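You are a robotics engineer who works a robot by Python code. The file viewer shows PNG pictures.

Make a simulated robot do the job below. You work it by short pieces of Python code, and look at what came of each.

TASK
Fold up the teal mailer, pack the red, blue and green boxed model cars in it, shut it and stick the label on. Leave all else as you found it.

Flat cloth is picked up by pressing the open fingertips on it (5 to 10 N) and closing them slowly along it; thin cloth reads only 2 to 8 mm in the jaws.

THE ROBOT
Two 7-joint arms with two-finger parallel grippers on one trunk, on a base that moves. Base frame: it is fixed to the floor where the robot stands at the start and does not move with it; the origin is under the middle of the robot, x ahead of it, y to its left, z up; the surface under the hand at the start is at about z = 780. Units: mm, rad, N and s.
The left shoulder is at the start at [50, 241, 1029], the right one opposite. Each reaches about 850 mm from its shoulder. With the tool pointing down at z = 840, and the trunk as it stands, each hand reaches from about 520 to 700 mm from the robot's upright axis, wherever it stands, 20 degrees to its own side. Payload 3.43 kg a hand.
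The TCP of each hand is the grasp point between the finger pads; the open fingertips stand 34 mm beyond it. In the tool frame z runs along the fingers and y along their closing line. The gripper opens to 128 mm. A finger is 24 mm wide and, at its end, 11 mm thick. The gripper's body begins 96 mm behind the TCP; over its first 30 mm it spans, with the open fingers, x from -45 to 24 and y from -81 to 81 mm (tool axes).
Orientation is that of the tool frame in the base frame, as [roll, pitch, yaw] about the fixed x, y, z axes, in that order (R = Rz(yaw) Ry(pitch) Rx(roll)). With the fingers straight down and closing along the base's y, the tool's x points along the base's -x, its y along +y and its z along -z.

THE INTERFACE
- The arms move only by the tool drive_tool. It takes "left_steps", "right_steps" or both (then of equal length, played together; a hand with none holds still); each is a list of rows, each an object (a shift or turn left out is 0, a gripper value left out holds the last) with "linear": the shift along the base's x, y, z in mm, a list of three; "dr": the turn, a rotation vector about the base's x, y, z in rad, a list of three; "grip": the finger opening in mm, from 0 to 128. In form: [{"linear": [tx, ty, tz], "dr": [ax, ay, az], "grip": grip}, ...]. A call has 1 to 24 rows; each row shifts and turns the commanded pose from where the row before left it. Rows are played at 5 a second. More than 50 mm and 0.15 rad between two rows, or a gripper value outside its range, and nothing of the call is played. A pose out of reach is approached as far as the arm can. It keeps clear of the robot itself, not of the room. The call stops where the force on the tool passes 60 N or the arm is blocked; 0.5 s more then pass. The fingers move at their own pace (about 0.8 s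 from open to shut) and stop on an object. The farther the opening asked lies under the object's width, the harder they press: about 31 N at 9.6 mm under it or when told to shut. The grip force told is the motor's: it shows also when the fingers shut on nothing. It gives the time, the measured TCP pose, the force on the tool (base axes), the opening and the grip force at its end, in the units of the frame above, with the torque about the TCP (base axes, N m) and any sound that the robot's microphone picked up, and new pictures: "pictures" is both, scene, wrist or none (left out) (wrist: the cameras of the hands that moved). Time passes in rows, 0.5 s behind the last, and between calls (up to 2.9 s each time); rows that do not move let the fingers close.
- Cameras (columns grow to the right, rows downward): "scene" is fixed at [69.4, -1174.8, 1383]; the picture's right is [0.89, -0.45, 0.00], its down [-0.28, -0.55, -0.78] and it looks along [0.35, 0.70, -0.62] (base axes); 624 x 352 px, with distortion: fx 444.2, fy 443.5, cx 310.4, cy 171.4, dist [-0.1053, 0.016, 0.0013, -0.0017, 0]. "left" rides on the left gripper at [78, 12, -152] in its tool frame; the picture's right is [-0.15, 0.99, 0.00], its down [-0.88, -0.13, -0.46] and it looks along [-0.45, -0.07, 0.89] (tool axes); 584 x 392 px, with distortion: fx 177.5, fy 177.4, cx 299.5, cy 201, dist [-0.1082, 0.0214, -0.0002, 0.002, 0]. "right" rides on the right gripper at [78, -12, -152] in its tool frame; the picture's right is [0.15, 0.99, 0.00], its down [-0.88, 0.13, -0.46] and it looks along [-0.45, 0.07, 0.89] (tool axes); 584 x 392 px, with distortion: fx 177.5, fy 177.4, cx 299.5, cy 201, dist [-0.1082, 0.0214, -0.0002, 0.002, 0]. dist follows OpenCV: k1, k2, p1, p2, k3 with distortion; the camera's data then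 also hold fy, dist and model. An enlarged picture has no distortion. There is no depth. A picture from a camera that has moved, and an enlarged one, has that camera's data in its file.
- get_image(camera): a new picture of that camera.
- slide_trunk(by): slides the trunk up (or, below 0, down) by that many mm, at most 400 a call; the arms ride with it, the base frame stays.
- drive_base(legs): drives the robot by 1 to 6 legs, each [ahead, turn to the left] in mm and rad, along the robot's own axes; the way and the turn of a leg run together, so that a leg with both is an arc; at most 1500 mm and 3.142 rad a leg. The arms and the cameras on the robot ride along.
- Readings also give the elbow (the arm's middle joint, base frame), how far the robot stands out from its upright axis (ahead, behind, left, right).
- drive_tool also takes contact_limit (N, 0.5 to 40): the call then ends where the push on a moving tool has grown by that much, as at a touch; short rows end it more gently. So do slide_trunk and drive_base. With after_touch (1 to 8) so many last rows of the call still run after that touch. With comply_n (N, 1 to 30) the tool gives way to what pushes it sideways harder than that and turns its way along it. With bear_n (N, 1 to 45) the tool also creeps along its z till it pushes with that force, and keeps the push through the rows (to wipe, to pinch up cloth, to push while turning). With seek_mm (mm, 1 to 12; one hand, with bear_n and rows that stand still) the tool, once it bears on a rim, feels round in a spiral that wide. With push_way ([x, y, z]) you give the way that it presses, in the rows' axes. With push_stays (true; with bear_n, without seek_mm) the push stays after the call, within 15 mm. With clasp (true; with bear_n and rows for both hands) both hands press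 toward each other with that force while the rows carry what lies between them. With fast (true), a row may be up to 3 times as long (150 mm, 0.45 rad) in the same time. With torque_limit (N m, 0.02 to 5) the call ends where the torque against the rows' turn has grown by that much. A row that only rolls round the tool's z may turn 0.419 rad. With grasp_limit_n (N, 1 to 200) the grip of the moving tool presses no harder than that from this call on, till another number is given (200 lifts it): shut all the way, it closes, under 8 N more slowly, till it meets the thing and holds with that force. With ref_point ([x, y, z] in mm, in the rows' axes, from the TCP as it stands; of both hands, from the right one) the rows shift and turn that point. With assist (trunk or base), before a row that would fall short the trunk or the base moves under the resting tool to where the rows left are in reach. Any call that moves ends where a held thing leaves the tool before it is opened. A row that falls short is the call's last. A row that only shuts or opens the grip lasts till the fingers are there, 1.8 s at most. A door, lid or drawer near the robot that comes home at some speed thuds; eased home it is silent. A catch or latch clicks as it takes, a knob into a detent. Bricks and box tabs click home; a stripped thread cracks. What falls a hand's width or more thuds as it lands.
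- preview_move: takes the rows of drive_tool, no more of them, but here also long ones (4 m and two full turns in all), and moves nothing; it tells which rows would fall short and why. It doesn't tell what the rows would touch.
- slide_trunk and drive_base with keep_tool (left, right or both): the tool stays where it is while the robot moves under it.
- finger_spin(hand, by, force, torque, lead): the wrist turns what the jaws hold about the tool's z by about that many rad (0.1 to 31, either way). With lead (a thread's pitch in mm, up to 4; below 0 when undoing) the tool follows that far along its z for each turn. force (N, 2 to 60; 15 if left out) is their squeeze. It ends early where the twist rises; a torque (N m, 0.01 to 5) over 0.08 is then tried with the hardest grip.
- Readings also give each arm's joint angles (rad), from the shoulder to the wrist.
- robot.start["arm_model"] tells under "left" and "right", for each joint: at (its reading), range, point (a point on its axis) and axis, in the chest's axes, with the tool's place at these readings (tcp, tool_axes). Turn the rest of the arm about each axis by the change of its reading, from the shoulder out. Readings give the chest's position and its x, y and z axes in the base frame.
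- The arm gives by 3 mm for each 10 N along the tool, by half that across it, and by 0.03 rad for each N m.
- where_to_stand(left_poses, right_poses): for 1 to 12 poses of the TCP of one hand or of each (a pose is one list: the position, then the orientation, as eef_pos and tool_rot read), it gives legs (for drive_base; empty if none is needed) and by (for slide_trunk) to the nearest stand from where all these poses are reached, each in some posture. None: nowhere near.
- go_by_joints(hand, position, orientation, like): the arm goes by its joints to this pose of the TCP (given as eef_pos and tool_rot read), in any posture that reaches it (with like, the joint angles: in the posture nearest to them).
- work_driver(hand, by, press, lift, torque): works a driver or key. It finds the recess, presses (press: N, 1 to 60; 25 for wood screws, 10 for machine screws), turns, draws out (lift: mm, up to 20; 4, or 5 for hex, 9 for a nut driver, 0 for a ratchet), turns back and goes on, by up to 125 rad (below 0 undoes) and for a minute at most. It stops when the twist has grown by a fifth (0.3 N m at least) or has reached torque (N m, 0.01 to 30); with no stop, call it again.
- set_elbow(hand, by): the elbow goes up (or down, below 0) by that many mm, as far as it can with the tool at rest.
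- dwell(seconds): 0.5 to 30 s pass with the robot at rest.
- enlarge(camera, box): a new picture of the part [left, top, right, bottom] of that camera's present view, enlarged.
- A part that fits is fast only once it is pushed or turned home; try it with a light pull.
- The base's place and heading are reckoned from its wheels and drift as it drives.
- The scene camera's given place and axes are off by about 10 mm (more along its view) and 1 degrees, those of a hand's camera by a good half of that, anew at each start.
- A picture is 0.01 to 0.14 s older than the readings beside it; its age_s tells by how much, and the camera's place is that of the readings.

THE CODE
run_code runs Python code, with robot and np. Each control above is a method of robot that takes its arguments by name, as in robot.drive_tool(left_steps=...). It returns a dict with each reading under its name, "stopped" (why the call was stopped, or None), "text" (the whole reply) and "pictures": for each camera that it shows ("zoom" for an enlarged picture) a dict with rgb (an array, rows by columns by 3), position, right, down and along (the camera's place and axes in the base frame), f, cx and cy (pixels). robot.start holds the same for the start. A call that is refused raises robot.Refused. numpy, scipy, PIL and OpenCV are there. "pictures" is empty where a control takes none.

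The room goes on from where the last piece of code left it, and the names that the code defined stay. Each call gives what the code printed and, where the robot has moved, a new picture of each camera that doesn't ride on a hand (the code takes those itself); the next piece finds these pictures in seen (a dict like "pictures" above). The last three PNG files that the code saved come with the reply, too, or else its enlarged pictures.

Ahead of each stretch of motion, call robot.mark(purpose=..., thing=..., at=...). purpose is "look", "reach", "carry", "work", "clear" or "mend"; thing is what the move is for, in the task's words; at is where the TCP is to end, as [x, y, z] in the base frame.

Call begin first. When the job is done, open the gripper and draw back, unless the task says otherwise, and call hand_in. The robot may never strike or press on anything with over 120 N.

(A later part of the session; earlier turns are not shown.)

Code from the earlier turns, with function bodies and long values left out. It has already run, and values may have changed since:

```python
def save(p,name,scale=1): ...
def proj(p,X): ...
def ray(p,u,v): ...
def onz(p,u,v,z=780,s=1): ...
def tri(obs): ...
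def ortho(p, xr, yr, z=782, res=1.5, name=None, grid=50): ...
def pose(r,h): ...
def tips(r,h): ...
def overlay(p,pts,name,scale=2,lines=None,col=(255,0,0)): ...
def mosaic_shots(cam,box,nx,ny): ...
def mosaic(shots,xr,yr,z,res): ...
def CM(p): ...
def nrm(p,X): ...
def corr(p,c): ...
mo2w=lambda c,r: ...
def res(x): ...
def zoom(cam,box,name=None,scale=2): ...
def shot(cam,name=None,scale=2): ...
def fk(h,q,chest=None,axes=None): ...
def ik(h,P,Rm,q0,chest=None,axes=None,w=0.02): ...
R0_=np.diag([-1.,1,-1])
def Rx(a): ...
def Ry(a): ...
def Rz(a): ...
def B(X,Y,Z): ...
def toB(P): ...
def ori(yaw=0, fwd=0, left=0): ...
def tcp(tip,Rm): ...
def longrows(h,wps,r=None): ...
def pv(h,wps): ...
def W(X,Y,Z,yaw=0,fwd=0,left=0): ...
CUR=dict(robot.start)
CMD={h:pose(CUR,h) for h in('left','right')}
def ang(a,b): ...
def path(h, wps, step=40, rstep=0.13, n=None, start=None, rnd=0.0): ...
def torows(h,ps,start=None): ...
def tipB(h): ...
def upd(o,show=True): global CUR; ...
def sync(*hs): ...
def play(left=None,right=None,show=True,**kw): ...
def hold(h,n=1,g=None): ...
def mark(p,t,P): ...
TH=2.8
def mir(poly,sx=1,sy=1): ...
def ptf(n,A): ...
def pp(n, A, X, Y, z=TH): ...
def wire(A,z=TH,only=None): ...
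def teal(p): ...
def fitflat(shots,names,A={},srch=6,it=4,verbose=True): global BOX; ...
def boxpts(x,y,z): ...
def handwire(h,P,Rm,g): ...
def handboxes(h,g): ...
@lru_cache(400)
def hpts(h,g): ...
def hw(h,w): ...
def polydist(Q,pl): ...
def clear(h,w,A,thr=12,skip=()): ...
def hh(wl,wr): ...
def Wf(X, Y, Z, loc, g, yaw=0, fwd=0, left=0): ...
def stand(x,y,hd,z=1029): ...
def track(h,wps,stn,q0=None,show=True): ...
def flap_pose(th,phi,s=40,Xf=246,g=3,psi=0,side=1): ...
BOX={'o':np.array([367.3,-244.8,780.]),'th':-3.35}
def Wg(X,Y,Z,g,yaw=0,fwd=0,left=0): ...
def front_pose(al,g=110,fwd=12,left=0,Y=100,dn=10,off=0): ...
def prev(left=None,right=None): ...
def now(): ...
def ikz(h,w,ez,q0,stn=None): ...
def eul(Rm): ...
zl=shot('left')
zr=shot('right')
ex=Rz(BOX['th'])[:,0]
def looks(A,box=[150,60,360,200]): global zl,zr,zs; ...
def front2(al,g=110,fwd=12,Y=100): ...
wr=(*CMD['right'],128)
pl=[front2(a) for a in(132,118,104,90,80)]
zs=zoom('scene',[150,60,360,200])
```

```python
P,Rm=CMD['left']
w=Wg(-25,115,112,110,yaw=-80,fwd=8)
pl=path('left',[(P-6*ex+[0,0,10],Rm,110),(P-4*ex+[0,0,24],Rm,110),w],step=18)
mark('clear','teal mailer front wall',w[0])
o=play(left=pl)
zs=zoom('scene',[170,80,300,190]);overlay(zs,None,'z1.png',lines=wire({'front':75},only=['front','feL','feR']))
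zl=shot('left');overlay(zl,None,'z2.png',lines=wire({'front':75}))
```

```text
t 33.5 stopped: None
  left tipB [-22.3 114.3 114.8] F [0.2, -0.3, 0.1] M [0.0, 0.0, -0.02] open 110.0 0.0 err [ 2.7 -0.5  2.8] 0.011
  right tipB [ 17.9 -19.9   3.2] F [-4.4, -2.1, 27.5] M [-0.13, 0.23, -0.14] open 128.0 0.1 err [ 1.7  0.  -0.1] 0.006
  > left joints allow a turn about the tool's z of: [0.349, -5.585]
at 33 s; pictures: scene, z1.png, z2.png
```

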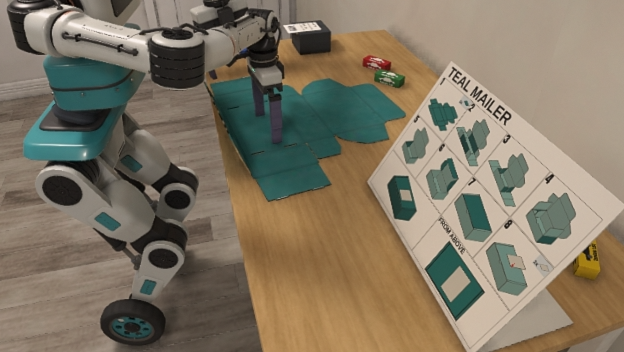

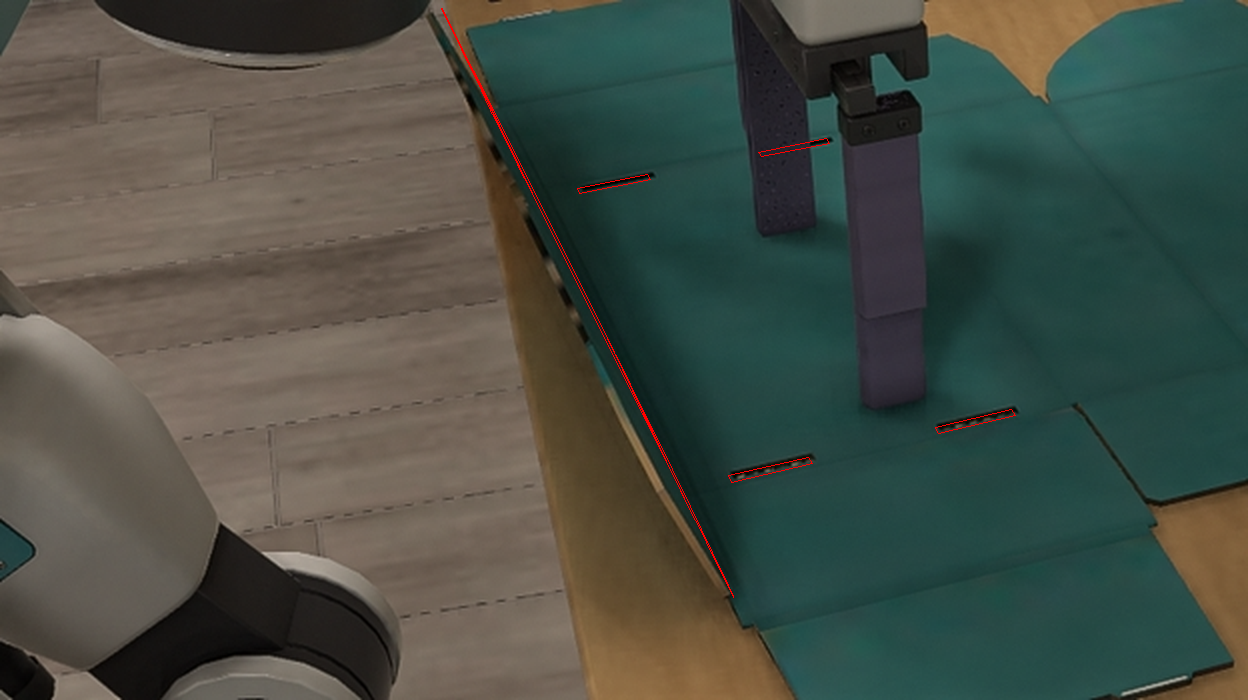

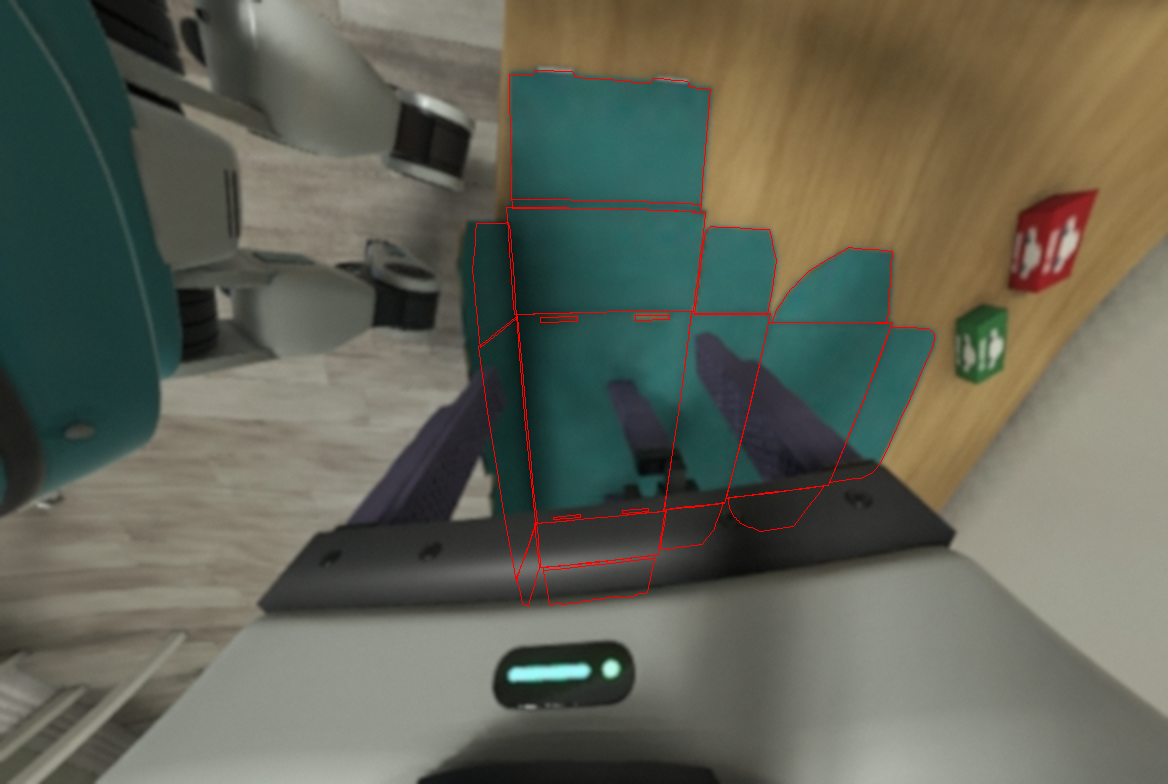

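```python
A={'front':70}
def flap_pose(th,phi,s=25,Xf=246,g=0,psi=0,side=1,flip=False):
    n='dL' if side>0 else 'dR';T=ptf(n,{'back':th,n:phi});Rb=Rz(BOX['th'])@T[:3,:3]
    Rm=Rb@Rz(side*psi)@np.array([[-1,0,0],[0,0,-side],[0,-side,0]],float).T
    if flip: Rm=Rm@Rz(180)
    tip=B(*(T@[Xf,side*(108.3+s),TH/2,1])[:3]);return tip-34*Rm[:,2],Rm,g
HR=Wf(-12,-20,3,(12,0,34),128,fwd=40)
print('holder',clear('right',HR,A,20));track('right',[Wg(0,-20,10,128,fwd=20),HR],now())
for th in(120,125,130,135): print(th,clear('right',HR,{**A,'back':th},25))
seq=[(12,35),(30,32),(50,27),(70,22),(90,17),(110,12),(128,8)]
for flip in(False,True):
    print('flip',flip)
    w=Wf(246,184,0.9,(0,30*(-1 if flip else 1),34),60,yaw=180*flip,left=-4.5)
    q=track('left',[Wg(60,150,100,80,yaw=-20),Wg(150,170,80,80,yaw=70*flip),Wg(200,170,60,80,yaw=130*flip),w],now(),show=False)
    track('left',[w]+[flap_pose(*a,flip=flip) for a in seq],now(),q)
    for a in seq:
        fp=flap_pose(*a,flip=flip,g=3);print(a,clear('left',fp,{**A,'back':a[0],'dL':a[1]},30,skip=('dL','lid')),hh(fp,HR)[0])
```

```text
holder {'base': ('tip+', 0.2), 'front': ('body', 19.2), 'table': ('tip+', 3.0)}
  q [1.4, 0.72, -1.66, 2.13, 1.03, -1.32, 1.16] err 0.0 0.0 elbow [ 293. -430.  -44.] wrist [ 353. -138.  -79.]
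  q [1.21, 0.85, -1.73, 2.37, 0.41, -1.27, 1.39] err 0.0 0.0 elbow [ 254. -461.  -80.] wrist [ 273. -165. -125.]
120 {'base': ('tip+', 0.2), 'front': ('body', 19.2), 'oR': ('tip-', 24.8), 'table': ('tip+', 3.0)}
125 {'base': ('tip+', 0.2), 'front': ('body', 19.2), 'lid': ('ebox', 24.7), 'oR': ('tip-', 24.8), 'table': ('tip+', 3.0)}
130 {'base': ('tip+', 0.2), 'front': ('body', 19.2), 'lid': ('ebox', 8.0), 'tuck': ('ebox', 8.0), 'oR': ('tip-', 24.8), 'table': ('tip+', 3.0)}
135 {'base': ('tip+', 0.2), 'front': ('body', 19.2), 'lid': ('ebox', 0.0), 'tuck': ('ebox', 0.0), 'oR': ('tip-', 24.8), 'dR': ('body', 24.1), 'table': ('tip+', 3.0)}
flip False
  q [1.49, 0.27, -1.69, 0.85, -1.49, 1.36, -2.24] err 0.0 0.0 elbow [353. 304. -26.] wrist [611. 156. -71.]
  q [1.06, 0.8, -1.23, 1.39, -1.19, 0.71, -2.74] err 0.0 0.0 elbow [ 255.  449. -106.] wrist [ 518.  309. -141.]
  q [1.04, 0.95, -1.24, 1.72, -1.45, 0.45, -2.66] err 0.0 0.0 elbow [222. 482. -94.] wrist [ 457.  297. -122.]
  q [0.86, 1.06, -1.13, 1.98, -1.87, 0.25, -2.58] err 0.0 0.0 elbow [ 183.  502. -103.] wrist [ 393.  289. -125.]
  q [0.51, 1.07, -0.87, 2.15, -2.22, 0.13, -2.68] err 0.0 0.0 elbow [ 140.  506. -134.] wrist [ 340.  282. -144.]
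  q [0.3, 1.09, -0.8, 2.23, -2.43, -0.05, -2.92] err 0.0 0.0 elbow [ 109.  509. -146.] wrist [ 299.  277. -172.]
  q [0.13, 1.08, -0.77, 2.25, -2.84, -0.2, -2.98] err 0.0 0.0 elbow [  85.  507. -157.] wrist [ 269.  274. -203.]
  q [0.69, 1.23, -1.33, 2.24, -2.84, -0.29, -2.98] err 23.9 0.24 elbow [132. 527. -92.] wrist [ 285.  286. -184.]
(12, 35) {} 232
(30, 32) {} 222
(50, 27) {} 206
(70, 22) {} 180
(90, 17) {} 144
(110, 12) {} 105
(128, 8) {'table': ('cam', 29.4)} 77
flip True
  q [1.53, 0.26, -1.78, 0.85, -1.4, 1.32, 0.9] err 0.0 0.0 elbow [354. 302. -16.] wrist [611. 155. -71.]
  q [1.12, 0.81, -1.32, 1.39, -1.12, 0.67, 0.38] err 0.0 0.0 elbow [258. 452. -95.] wrist [ 518.  309. -141.]
  q [1.12, 0.96, -1.36, 1.72, -1.39, 0.4, 0.46] err 0.0 0.0 elbow [225. 485. -80.] wrist [ 456.  297. -122.]
  q [0.91, 1.07, -1.19, 1.98, -1.89, 0.22, 0.6] err 0.0 0.0 elbow [185. 504. -96.] wrist [ 393.  289. -125.]
  q [0.52, 1.08, -0.88, 2.15, -2.25, 0.13, 0.5] err 0.0 0.0 elbow [ 141.  507. -132.] wrist [ 340.  282. -144.]
  q [0.29, 1.09, -0.8, 2.23, -2.47, -0.04, 0.26] err 0.0 0.0 elbow [ 109.  509. -146.] wrist [ 299.  277. -172.]
  q [0.18, 1.1, -0.83, 2.25, -2.68, -0.21, 0.01] err 0.0 0.0 elbow [  91.  510. -150.] wrist [ 269.  274. -203.]
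  q [0.12, 1.09, -0.9, 2.22, -2.84, -0.32, -0.25] err 0.0 0.0 elbow [  81.  509. -155.] wrist [ 247.  271. -233.]
(12, 35) {} 232
(30, 32) {} 222
(50, 27) {} 206
(70, 22) {} 180
(90, 17) {} 144
(110, 12) {} 105
(128, 8) {} 77
at 33 s; pictures: none, as the robot has not moved
```

```python
def up(w,dz,d=(0,0)): return (w[0]+Rz(BOX['th'])@np.array([d[0],d[1],dz]),)+tuple(w[1:])
wA=Wf(246,184.5,0.86,(0,30,34),60,left=-4.5)
pl=path('left',[Wg(90,165,90,85,yaw=-45),Wg(215,160,45,60,yaw=-5,left=-4),up(wA,7)],n=12)
pr=path('right',[Wf(5,-20,11,(12,0,34),128,fwd=6),up(HR,9),up(HR,3)],n=12)
print([hh(a,b)[0] for a,b in zip(pl,pr)]);print([clear('right',a,A,8) for a in pr]);print([clear('left',a,A) for a in pl[-3:]])
print(max(ang(a[1],b[1]) for a,b in zip(pl[1:],pl)),max(np.linalg.norm(a[0]-b[0]) for a,b in zip(pl[1:],pl)))
ok=prev(left=pl,right=pr)
# preview of the lift that follows
def fork(th,g=40,s=22):
    tip=pp('lid',{'back':th},246,108.3+s,0);Rm=ori(yaw=90,left=-65)
    return Wf(*tip,(0,g/2,34),g,yaw=90,left=-65)
print(fork(90)[1].round(2),flap_pose(90,0,psi=-25)[1].round(2))
```

```text
[59, 42, 39, 52, 79, 97, 117, 137, 158, 183, 208, 233]
[{'base': ('tip+', 4.9), 'table': ('tip+', 7.7)}, {}, {'base': ('tip+', 7.6)}, {'base': ('tip+', 7.3)}, {'base': ('tip+', 7.1)}, {'base': ('tip+', 7.1)}, {'base': ('tip+', 7.2)}, {'base': ('tip+', 7.4)}, {'base': ('tip+', 7.7)}, {}, {}, {'base': ('tip+', 3.2), 'table': ('tip+', 6.0)}]
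[{}, {}, {'lid': ('tip-', 11.5), 'dL': ('tip+', 7.3), 'table': ('tip+', 7.0)}]
0.12333321351777818 37.9486810823933
12 rows: every row is in reach
[[-0.  -1.  -0.1]
 [-0.4  0.1 -0.9]
 [ 0.9 -0.  -0.4]] [[ 0.   1.  -0.1]
 [ 0.4 -0.1 -0.9]
 [-0.9 -0.  -0.4]]
at 33 s; pictures: scene
```

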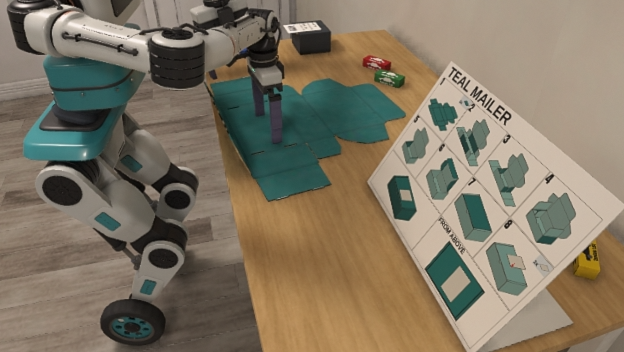

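```python
mark('reach','teal mailer lid flap',wA[0])
P,Rm=CMD['right']
o=play(left=pl[:3],right=path('right',[(P+[0,0,16],Rm,128)],n=3))
sync('right');print('right tip',tipB('right'))
```

```text
t 35.2 stopped: None
  left tipB [ 45.  145.5 100.5] F [-0.1, -0.1, -0.3] M [0.01, 0.0, 0.0] open 95.0 0.1 err [2.  0.5 1.5] 0.008
  right tipB [ 17.  -18.6   4.1] F [0.2, 0.8, 0.3] M [0.02, 0.01, 0.0] open 127.8 0.0 err [  1.    1.3 -15.2] 0.004
  > left joints allow a turn about the tool's z of: [0.524, -5.934]
  > right joints allow a turn about the tool's z of: [2.094, -3.84]
right tip [ 17.  -18.6   4.1]
at 35 s; pictures: scene
```

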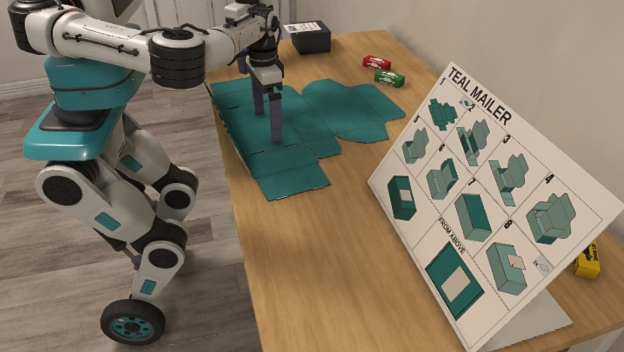

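```python
pr=path('right',[Wf(5,-20,11,(12,0,34),128,fwd=6),up(HR,9),up(HR,3)],n=9)
o=play(left=pl[3:],right=pr)
mark('work','teal mailer base',HR[0])
o=play(right=[up(HR,0)]*3,bear_n=22,push_way=[0,0,-1],push_stays=True)
mark('reach','teal mailer lid flap',wA[0])
def loc(h,l):
    P,Rm=pose(CUR,h);return toB(P+Rm@np.array(l,float))
print('pad edge',loc('left',(0,30,34)),'inner',loc('left',(0,-30,34)))
zl=zoom('left',[220,100,400,230]);overlay(zl,None,'z1.png',lines=wire(A)+handwire('left',*pose(CUR,'left'),60)[:24])
```

```text
t 37.6 stopped: None
  left tipB [245.9 152.7  10.1] F [0.3, -0.3, -0.4] M [-0.01, 0.01, -0.02] open 60.0 0.0 err [-0.3 -1.7 -0.1] 0.008
  right tipB [ -3.1 -20.2  14.4] F [-0.1, -0.4, -0.8] M [-0.02, -0.01, 0.03] open 127.8 0.0 err [-0.3 -0.1  0.7] 0.004
  > left joints allow a turn about the tool's z of: [0.698, -5.236]
  > right joints allow a turn about the tool's z of: [2.967, -5.061]
t 38.4 stopped: None
  left tipB [244.7 153.8  11.3] F [-0.2, 0.6, 0.4] M [0.01, 0.0, 0.01] open 60.0 0.1 err [-1.5 -0.6  1.1] 0.006
  right tipB [ -3.4 -20.   11.3] F [-3.2, -0.9, 20.1] M [-0.02, -0.17, -0.03] open 127.8 0.0 err [-1.   0.   0.2] 0.018
  > left_mean force: [-0.09, -0.26, -0.13]
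  > right_mean force: [-3.51, -1.56, 16.64]
  > right joints allow a turn about the tool's z of: [2.967, -5.061]
pad edge [244.6 183.7   8.9] inner [244.8 123.9  13.8]
at 38 s; pictures: scene, z1.png
```

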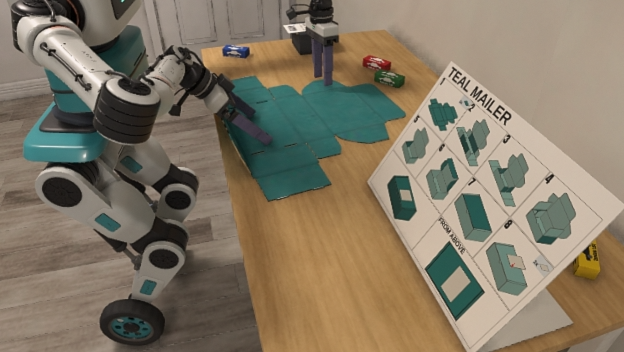

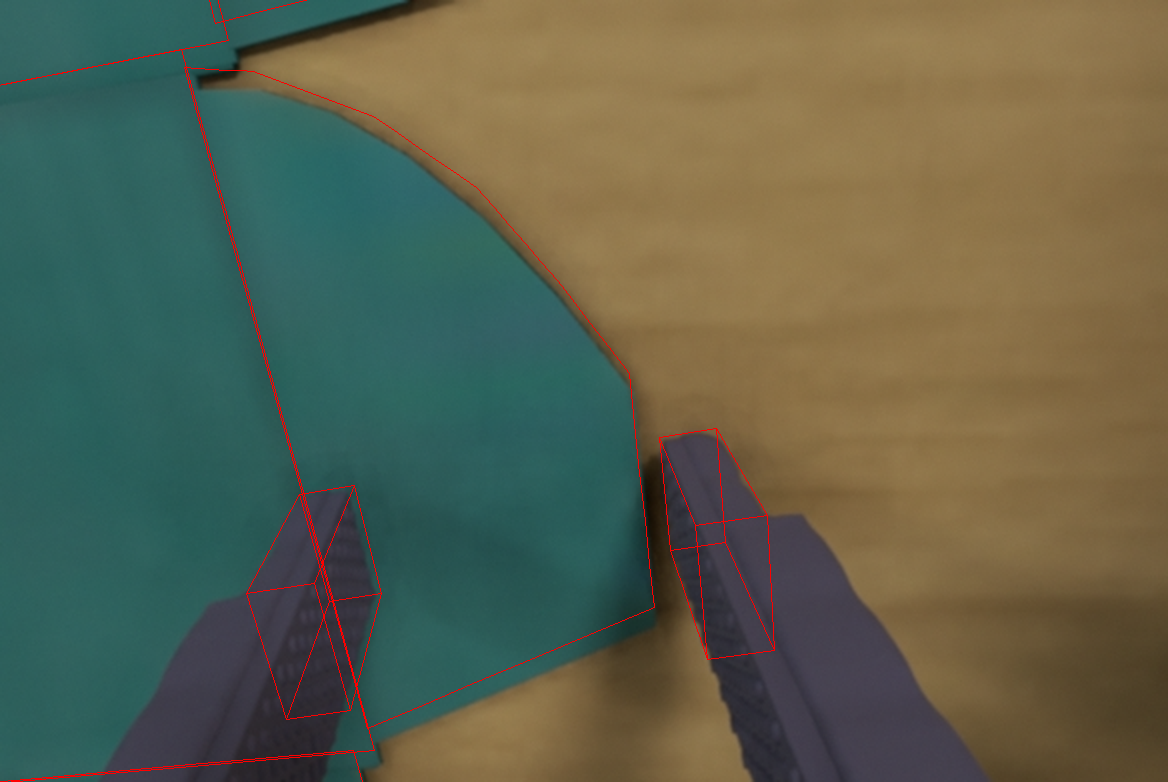

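```python
old=dict(BOX)
FL2=['beL','beR','oL','oR','iL','iR','dL','dR','tuck']
SS=[zoom('scene',b) for b in([185,70,300,140],[205,140,340,215],[280,70,410,145],[250,130,365,205])]
fitflat(SS,FL2);bs=dict(BOX)
LS=[zoom('left',b) for b in([120,0,300,120],[260,0,440,120],[60,100,260,250],[220,100,400,230])]
fitflat(LS,FL2);bl=dict(BOX)
zr=shot('right');fitflat([zr],FL2);br=dict(BOX)
overlay(zr,None,'z1.png',lines=wire(A));BOX=bl;overlay(shot('left'),None,'z2.png',lines=wire(A))
BOX=bs;zs=zoom('scene',[185,20,410,150]);overlay(zs,None,'z3.png',lines=wire(A)+handwire('left',*pose(CUR,'left'),60)[:24]+handwire('right',*pose(CUR,'right'),128)[:24])
BOX=old;print(CUR['robot x, y, heading'],CUR['chest position'],CUR['chest axes'])
```

```text
334 pts, median residual 0.37 {'o': array([ 369.7, -243.8,  780. ]), 'th': np.float64(-3.5353436432942322)}
130 pts, median residual 0.36 {'o': array([ 370.4, -243.5,  780. ]), 'th': np.float64(-3.743715861177992)}
45 pts, median residual 0.37 {'o': array([ 368.5, -241.9,  780. ]), 'th': np.float64(-3.730075852560495)}
[1.0, -2.1, -0.378] [-2.3, 0.7, 1116.2] [[0.9271, -0.3748, 0.0016], [0.3748, 0.9271, -0.0001], [-0.0014, 0.0007, 1.0]]
at 38 s; pictures: z1.png, z2.png, z3.png
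```

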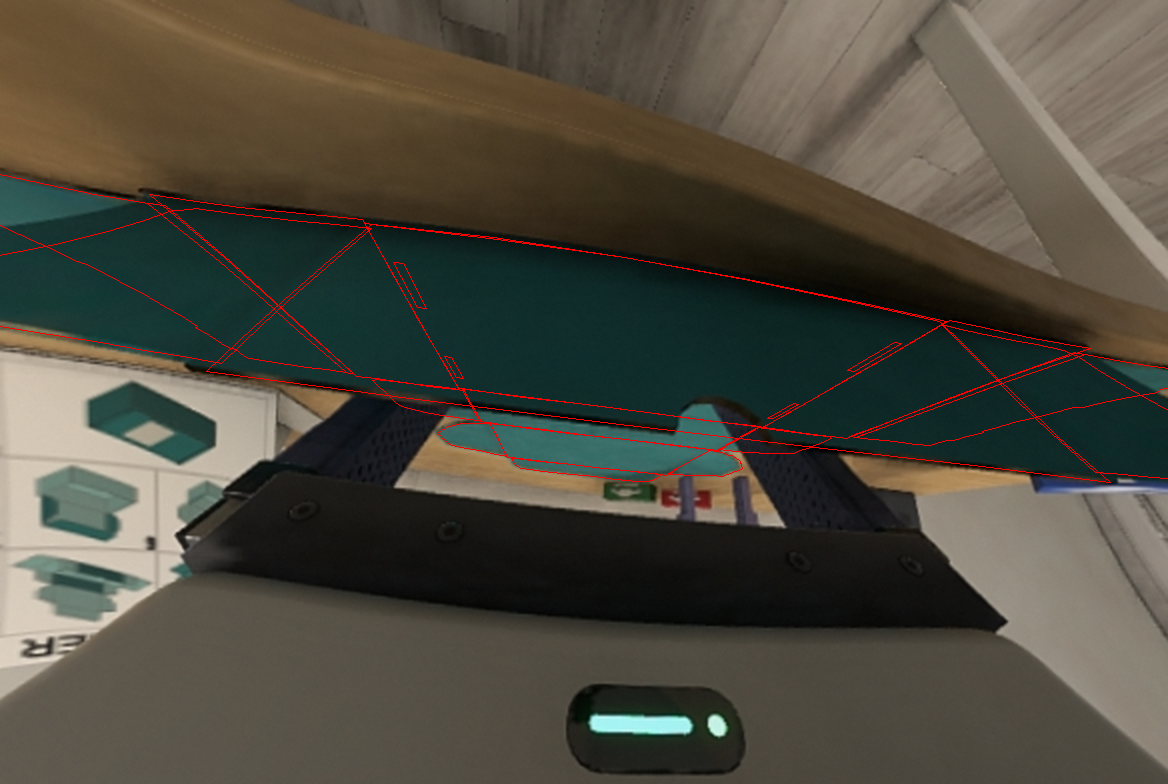

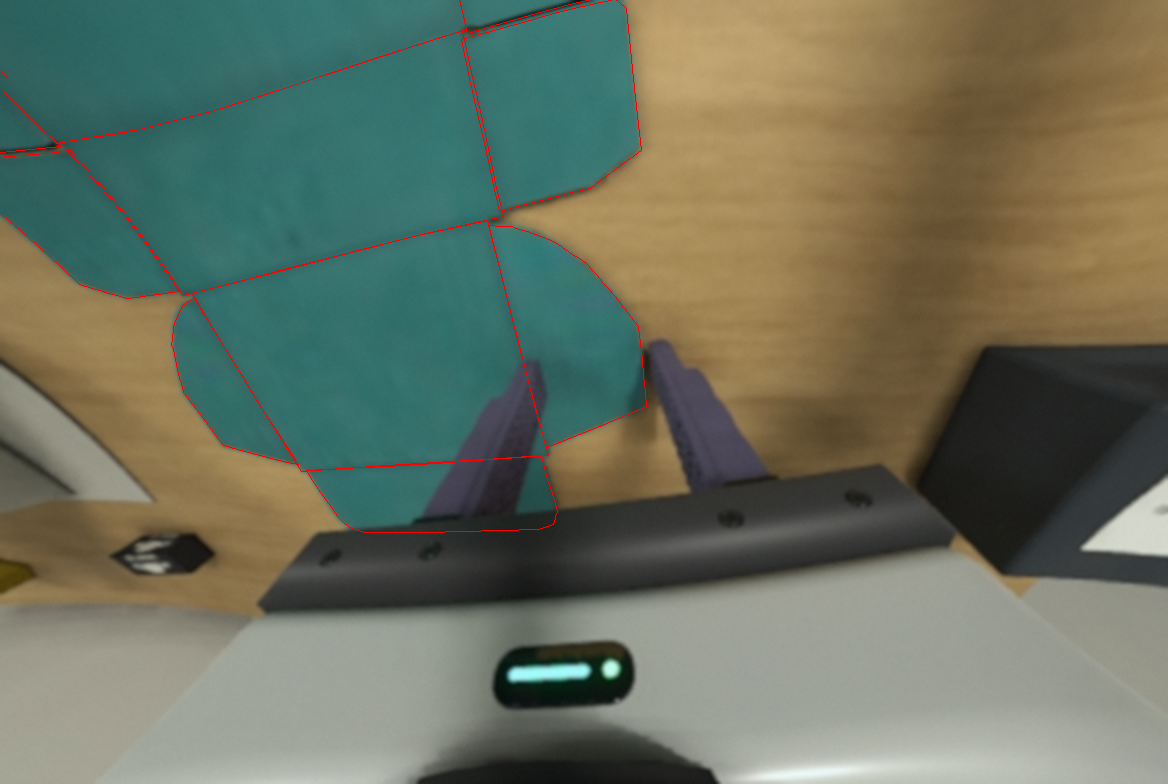

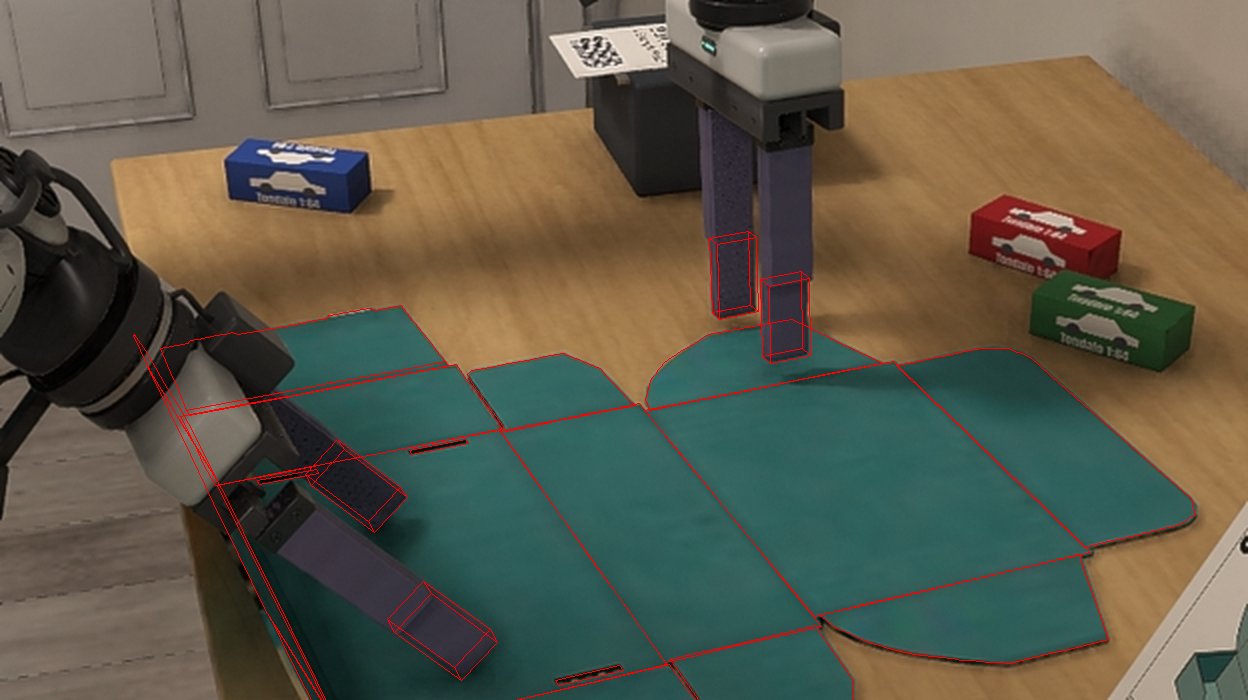

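```python
BOX={'o':np.array([370.0,-243.6,780.]),'th':-3.65}
ex=Rz(BOX['th'])[:,0];ey=Rz(BOX['th'])[:,1]
sync('left')
w=Wf(246,183.5,-1.5,(0,30,34),60,left=-4.5)
o=play(left=path('left',[w],step=3),contact_limit=2.5)
print('pad edge',loc('left',(0,30,34)),'outer',loc('left',(0,41,34)),'inner',loc('left',(0,-30,34)))
```

```text
t 39.9 stopped: stopped in row 4 (left hand): the force on the tool changed by as much as was asked; the commanded pose now lies on the row's line, as far along as the tool got
  left tipB [248.  153.5   2.7] F [-0.7, 0.7, 0.1] M [0.01, 0.02, 0.01] open 60.0 0.1 err [ 2.1 -0.2  1.9] 0.001
  right tipB [ -5.8 -21.4  11.4] F [-4.0, -2.1, 22.9] M [0.0, -0.21, -0.03] open 127.8 0.1 err [-0.1  0.  -0.1] 0.005
  > left joints allow a turn about the tool's z of: [0.698, -5.236]
  > stopped in row 4 (left hand): the force on the tool changed by as much as was asked; the commanded pose now lies on the row's line, as far along as the tool got
pad edge [248.  183.4   0.3] outer [248.  194.4  -0.5] inner [248.  123.6   5.1]
at 40 s; pictures: scene
```

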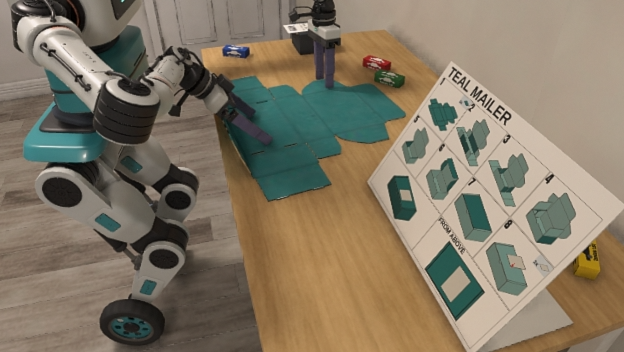

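```python
def edge_pose(phi,beta,d,g=60,Xf=247,psi=0,off=0):
    # outer pad against the left flap's free edge; beta: tool tilt outward; d: edge's distance from the fingertip
    e=pp('dL',{'dL':phi},Xf,179.2,0.6)
    Rm=Rz(BOX['th'])@Rx(-beta)@Ry(psi)@R0_
    return B(e[0],e[1]-off,e[2])-Rm@np.array([0,g/2,34-d]),Rm,g
w1=edge_pose(0,4.5,0.3,off=0.5)
print(w1[0]-CMD['left'][0])
pl=path('left',[w1],n=2)+[w1]*2+[edge_pose(*a,off=0.5) for a in[(1.5,5,0.4),(4,7,0.5),(8,10,0.8),(13,14,1),(18,19,1.5)]]
mark('work','teal mailer lid flap',pl[-1][0])
o=play(left=pl,bear_n=4,push_way=[float(a) for a in -ey])
print('pad edge',loc('left',(0,30,34)))
zl=zoom('left',[220,100,400,230]);overlay(zl,None,'z1.png',lines=wire({**A,'dL':18}))
zs=zoom('scene',[280,40,410,130]);overlay(zs,None,'z2.png',lines=wire({**A,'dL':18}))
```

```text
[-1.4 -4.7 -0.1]
t 42.2 stopped: None
  left tipB [246.3 140.1  31.6] F [0.0, -0.5, 0.7] M [0.01, 0.0, -0.01] open 60.0 0.0 err [-1.3 -6.4  0.7] 0.006
  right tipB [ -5.6 -21.5  11.3] F [-3.6, -1.1, 21.3] M [0.02, -0.18, -0.09] open 127.8 0.1 err [ 0.2 -0.1 -0.1] 0.005
  > left joints allow a turn about the tool's z of: [0.698, -5.411]
pad edge [246.2 168.5  21.8]
at 42 s; pictures: scene, z1.png, z2.png
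```

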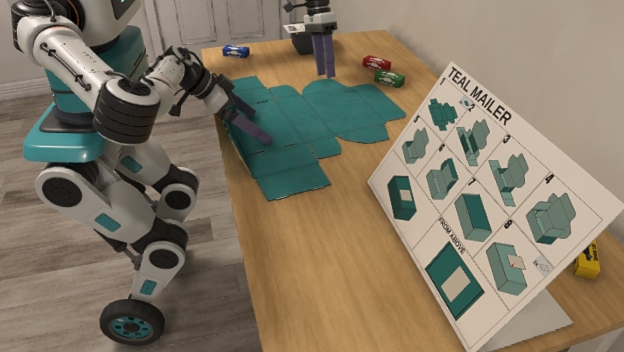

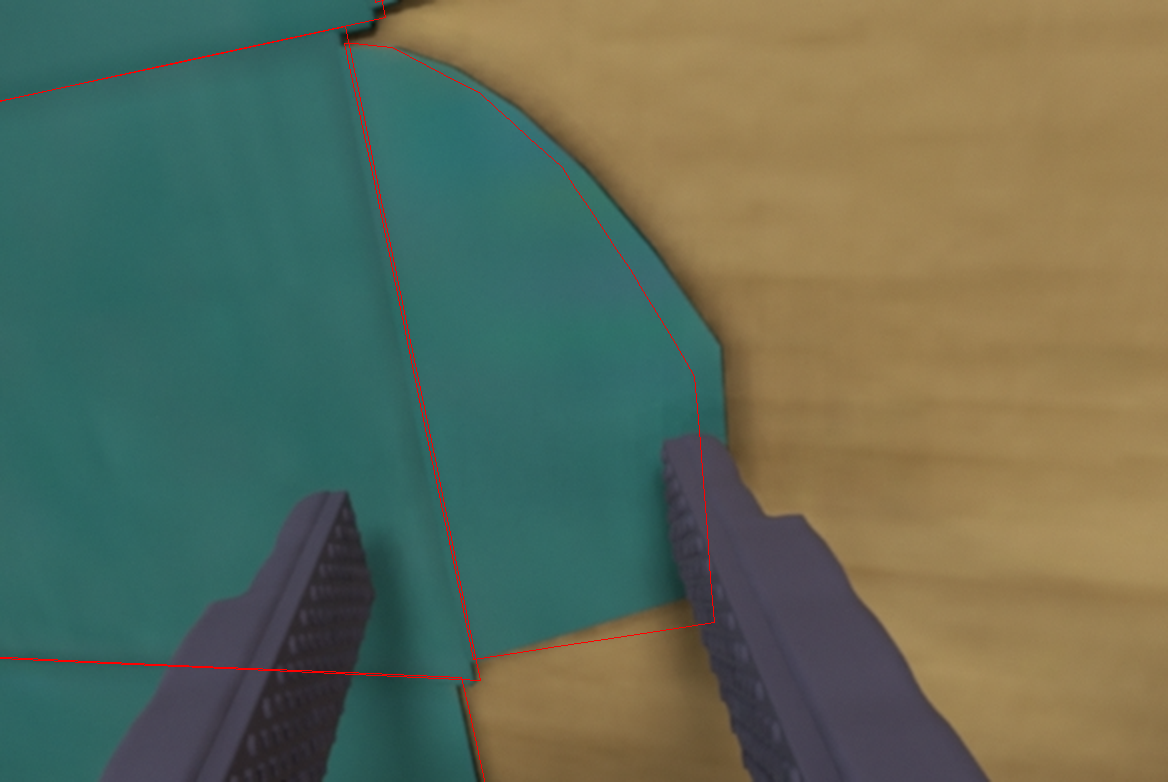

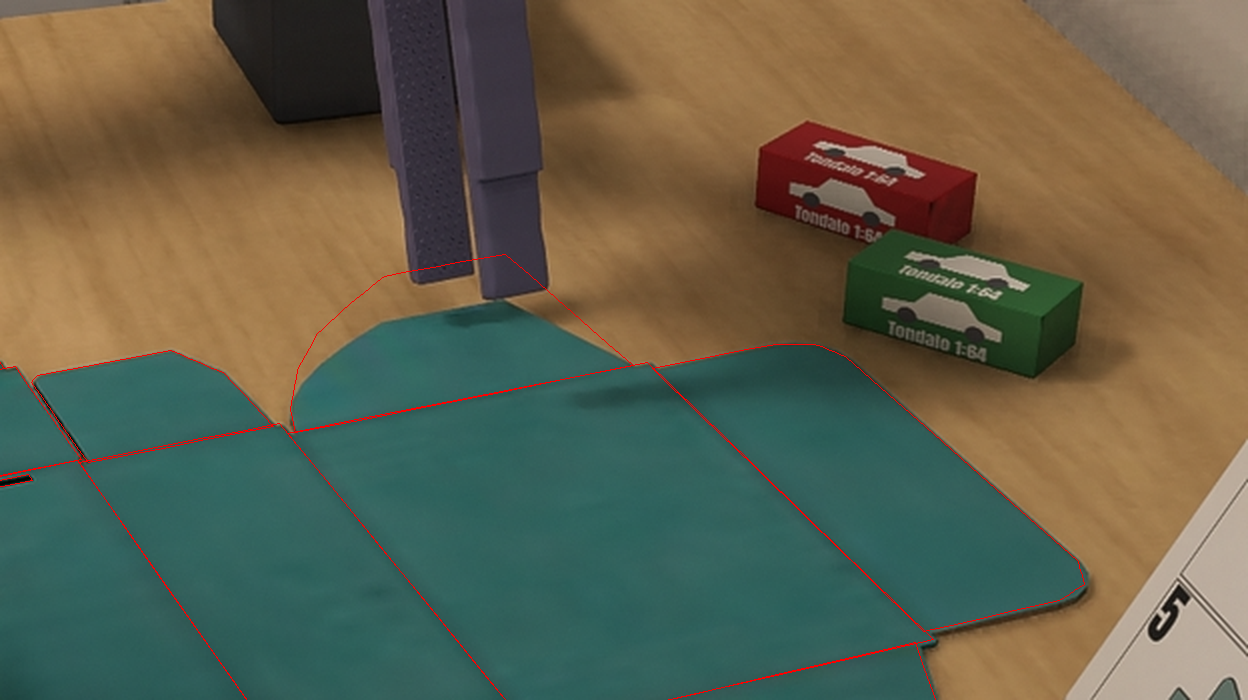

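```python
w=Wf(246,183.5,3.5,(0,30,34),60,left=-4)
mark('mend','teal mailer lid flap',w[0])
o=play(left=path('left',[Wf(246,182,10,(0,30,34),60,left=-8),w],step=15))
o=play(right=hold('right',3),bear_n=40,push_way=[0,0,-1],push_stays=True)
sync('left')
o=play(left=path('left',[Wf(246,183,-2.5,(0,30,34),60,left=-4)],step=2.5),contact_limit=3.5)
print('pad edge',loc('left',(0,30,34)),'outer',loc('left',(0,41,34)),'inner',loc('left',(0,-30,34)))
P,Rm=CMD['left']
pl=[(P-2.5*ey,Rm,60),(P-4.5*ey,Rm,60)];pl+=[pl[-1]]*3
o=play(left=pl,bear_n=9,push_way=[float(a) for a in -ey])
print('pad edge',loc('left',(0,30,34)))
zl=zoom('left',[270,130,370,197]);overlay(zl,None,'z1.png',lines=wire(A))
```

```text
t 43.3 stopped: None
  left tipB [245.9 152.4   7.7] F [0.9, 0.2, 1.2] M [0.0, -0.02, -0.01] open 60.0 0.0 err [-0.2 -1.4  2.1] 0.006
  right tipB [ -5.6 -21.5  11.3] F [-4.2, -2.3, 22.1] M [0.03, -0.17, -0.16] open 127.8 0.1 err [ 0.2 -0.1 -0.1] 0.005
  > left joints allow a turn about the tool's z of: [0.698, -5.236]
t 44.0 stopped: None
  left tipB [245.  153.7   7.3] F [0.1, 0.1, 0.4] M [-0.05, -0.02, 0.0] open 60.0 0.0 err [-1.1  0.1  1.7] 0.003
  right tipB [ -5.7 -21.5  11.4] F [-9.4, -3.9, 38.6] M [0.05, -0.27, -0.2] open 127.8 0.0 err [-0.3  0.  -0.4] 0.02
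  > left_mean force: [-0.04, 0.24, -0.01]
  > right_mean force: [-8.08, -3.93, 32.82]
  > right joints allow a turn about the tool's z of: [2.967, -5.061]
t 45.5 stopped: stopped in row 4 (left hand): the force on the tool changed by as much as was asked; the commanded pose now lies on the row's line, as far along as the tool got
  left tipB [245.  152.9   3.7] F [-0.4, 0.4, 0.1] M [0.04, 0.01, 0.03] open 60.0 0.3 err [-1.  -0.4  4.1] 0.006
  right tipB [ -5.7 -21.5  11.4] F [-9.5, -4.2, 39.8] M [0.01, -0.26, -0.18] open 127.8 0.0 err [-0.1  0.  -0.1] 0.005
  > left joints allow a turn about the tool's z of: [0.698, -5.236]
  > stopped in row 4 (left hand): the force on the tool changed by as much as was asked; the commanded pose now lies on the row's line, as far along as the tool got
pad edge [245.  182.8   1.8] outer [245.  193.8   1.1] inner [245.  122.9   5.6]
t 46.6 stopped: None
  left tipB [246.6 145.9   3. ] F [0.7, 7.9, 1.3] M [0.39, 0.0, -0.07] open 61.6 5.0 err [ 1.5 -2.9 -0.6] 0.01
  right tipB [ -5.4 -21.5  11.3] F [-9.3, -5.8, 40.7] M [0.03, -0.28, -0.21] open 127.8 0.1 err [ 0.3  0.  -0.1] 0.002
  > left_mean force: [0.35, 7.89, 0.96]
  > right_mean force: [-9.47, -5.41, 40.55]
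  > left joints allow a turn about the tool's z of: [0.698, -5.236]
pad edge [246.6 175.8   1.4]
at 47 s; pictures: scene, z1.png
```

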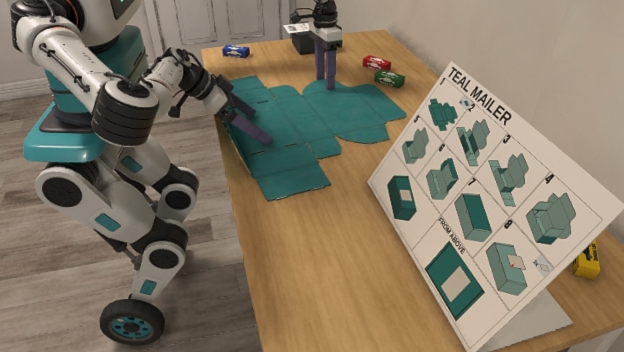

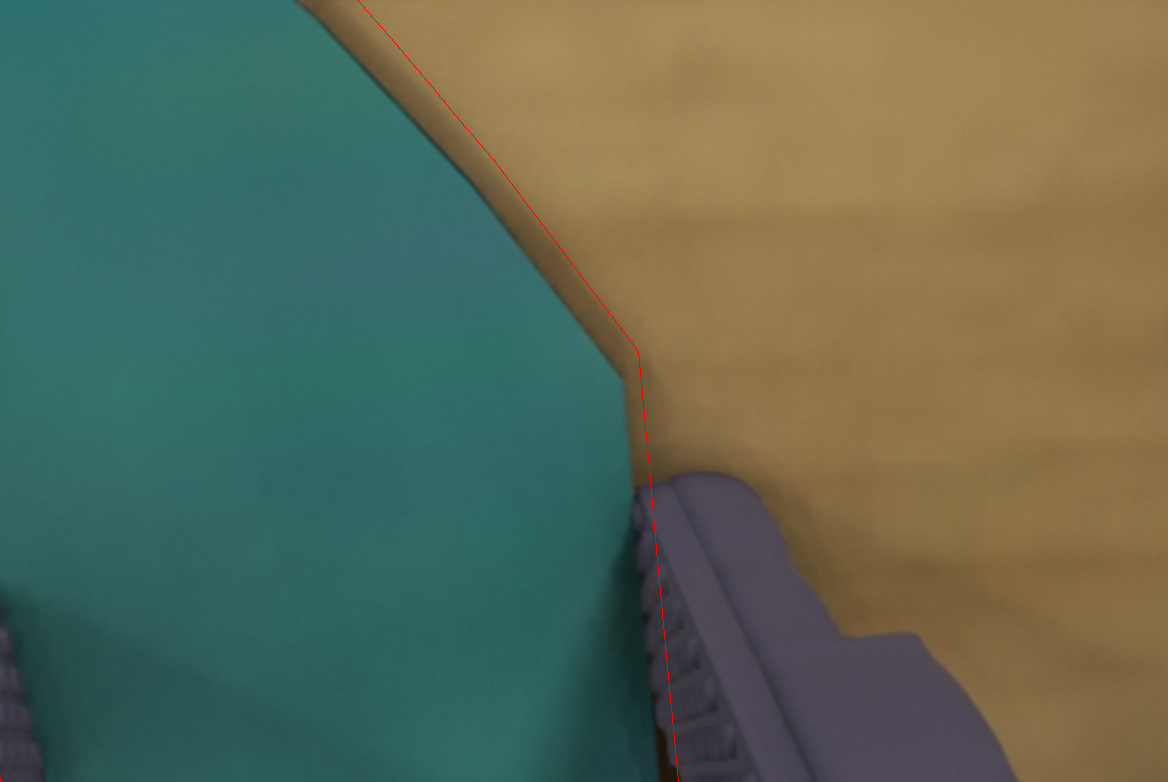

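```python
P,Rm=CMD['left']
hs=np.cumsum([1,1.5,2,3,4,5,6,6,6])
pl=[(P+[0,0,h]-0.8*(71-np.sqrt(71**2-h**2))*ey,Rm,60) for h in hs]
mark('work','teal mailer lid flap',pl[-1][0])
o=play(left=pl,bear_n=9,push_way=[float(a) for a in -ey])
print('pad edge',loc('left',(0,30,34)))
zl=zoom('left',[220,100,400,230]);overlay(zl,None,'z1.png',lines=wire({**A,'dL':28}))
zs=zoom('scene',[280,40,410,130]);overlay(zs,None,'z2.png',lines=wire({**A,'dL':28}))
```

```text
t 48.8 stopped: None
  left tipB [246.1 136.9  36.7] F [3.8, 4.7, 1.8] M [0.2, -0.13, -0.15] open 60.9 2.3 err [-0.8 -1.5 -0.9] 0.01
  right tipB [ -4.9 -21.7  11.3] F [-9.1, -5.2, 39.7] M [0.1, -0.28, -0.33] open 127.8 0.0 err [ 0.7 -0.1 -0.1] 0.006
  > left joints allow a turn about the tool's z of: [0.698, -5.236]
pad edge [246.1 166.9  34.8]
at 49 s; pictures: scene, z1.png, z2.png
```

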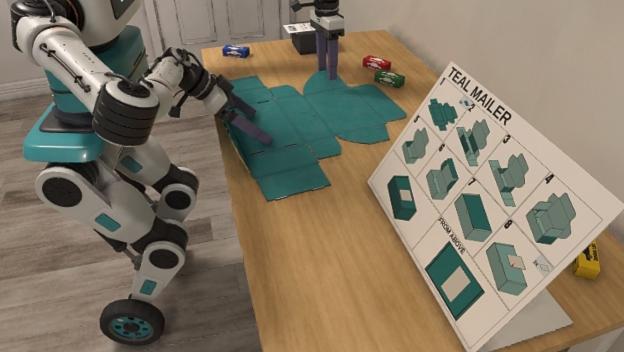

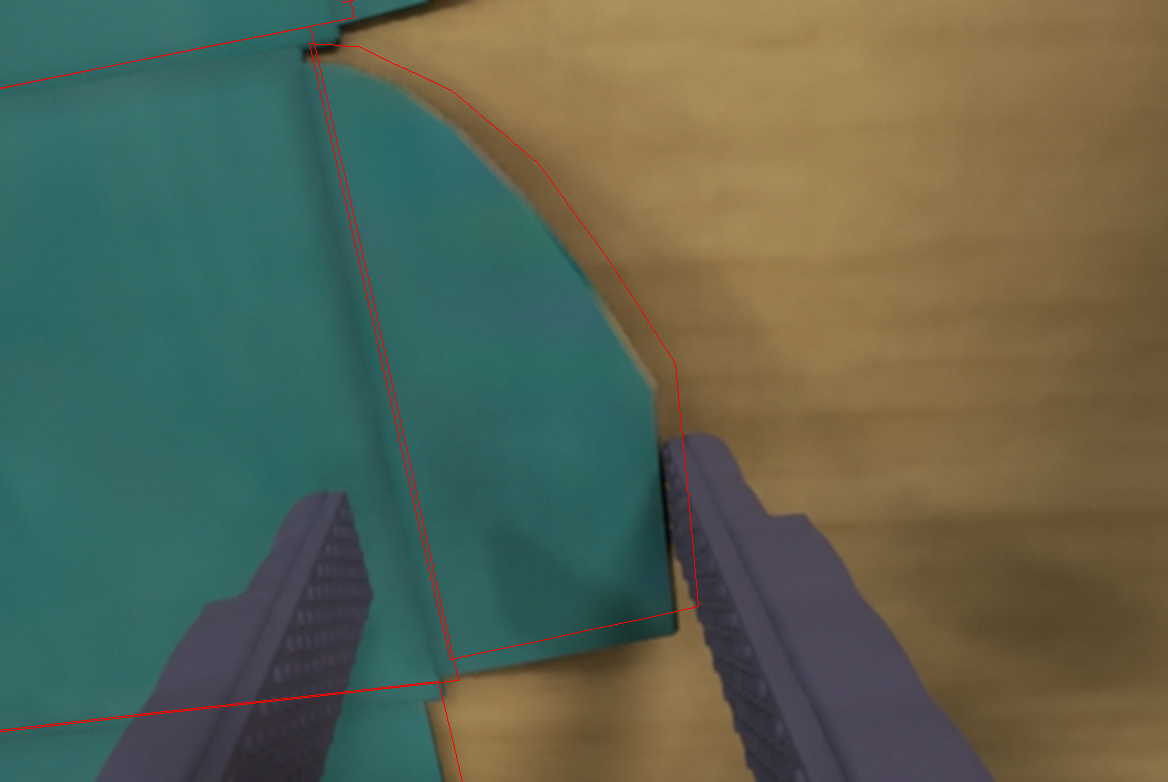

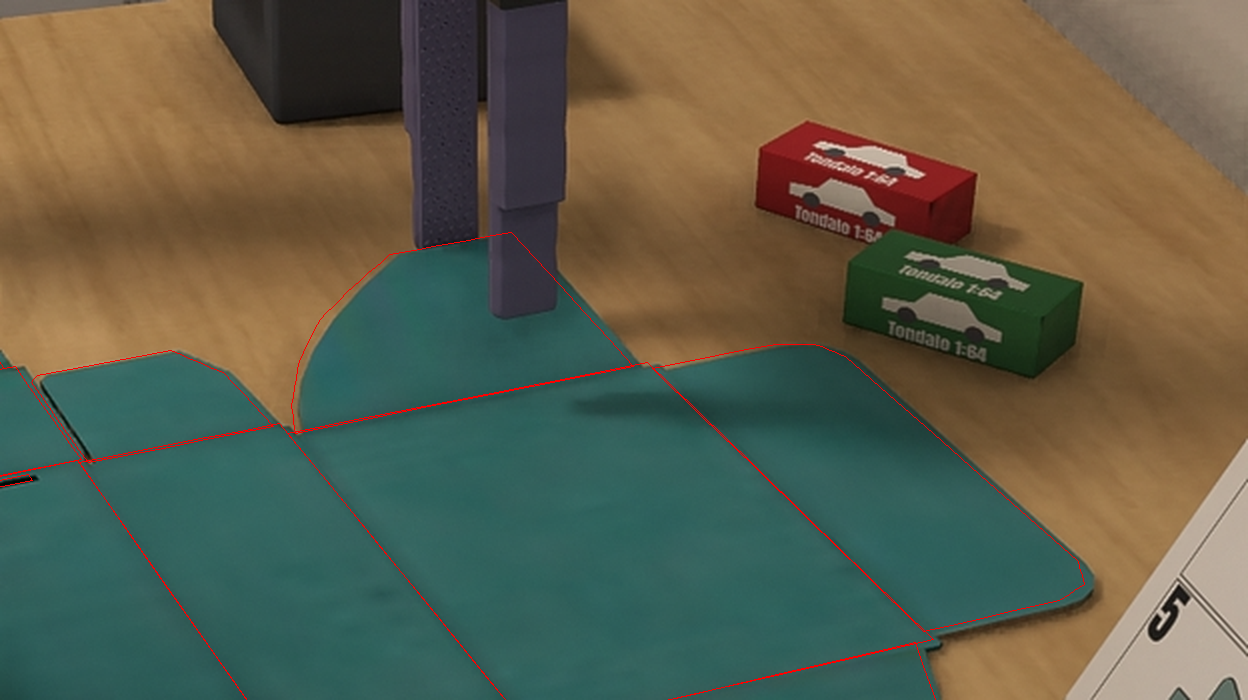

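```python
e=loc('left',(0,30,34))
def padpose(e,beta,psi=0,g=60):
    Rm=Rz(BOX['th'])@Rx(-beta)@Ry(psi)@R0_;return B(*e)-Rm@np.array([0,g/2,34]),Rm,g
pl=[padpose(e+np.array([0.5,-0.75,1.0])*k*1.2,4+6.2*k) for k in range(1,6)]
mark('work','teal mailer lid flap',pl[-1][0])
o=play(left=pl,bear_n=5,push_way=[float(a) for a in -ey])
print('pad edge',loc('left',(0,30,34)))
zl=zoom('left',[250,110,400,210]);overlay(zl,None,'z1.png',lines=wire({**A,'dL':36}))
zs=zoom('scene',[280,40,410,130]);overlay(zs,None,'z2.png',lines=wire({**A,'dL':36}))
```

```text
t 50.5 stopped: None
  left tipB [247.8 126.8  57.7] F [0.7, 2.1, -0.7] M [0.03, -0.04, 0.0] open 60.1 0.8 err [ -1.7 -10.7  -0.5] 0.01
  right tipB [ -4.9 -21.7  11.3] F [-8.0, -3.4, 40.1] M [0.05, -0.27, -0.29] open 127.8 0.0 err [ 0.7 -0.1 -0.1] 0.006
  > left joints allow a turn about the tool's z of: [0.524, -5.934]
pad edge [247.8 151.3  40.3]
at 51 s; pictures: scene, z1.png, z2.png
```

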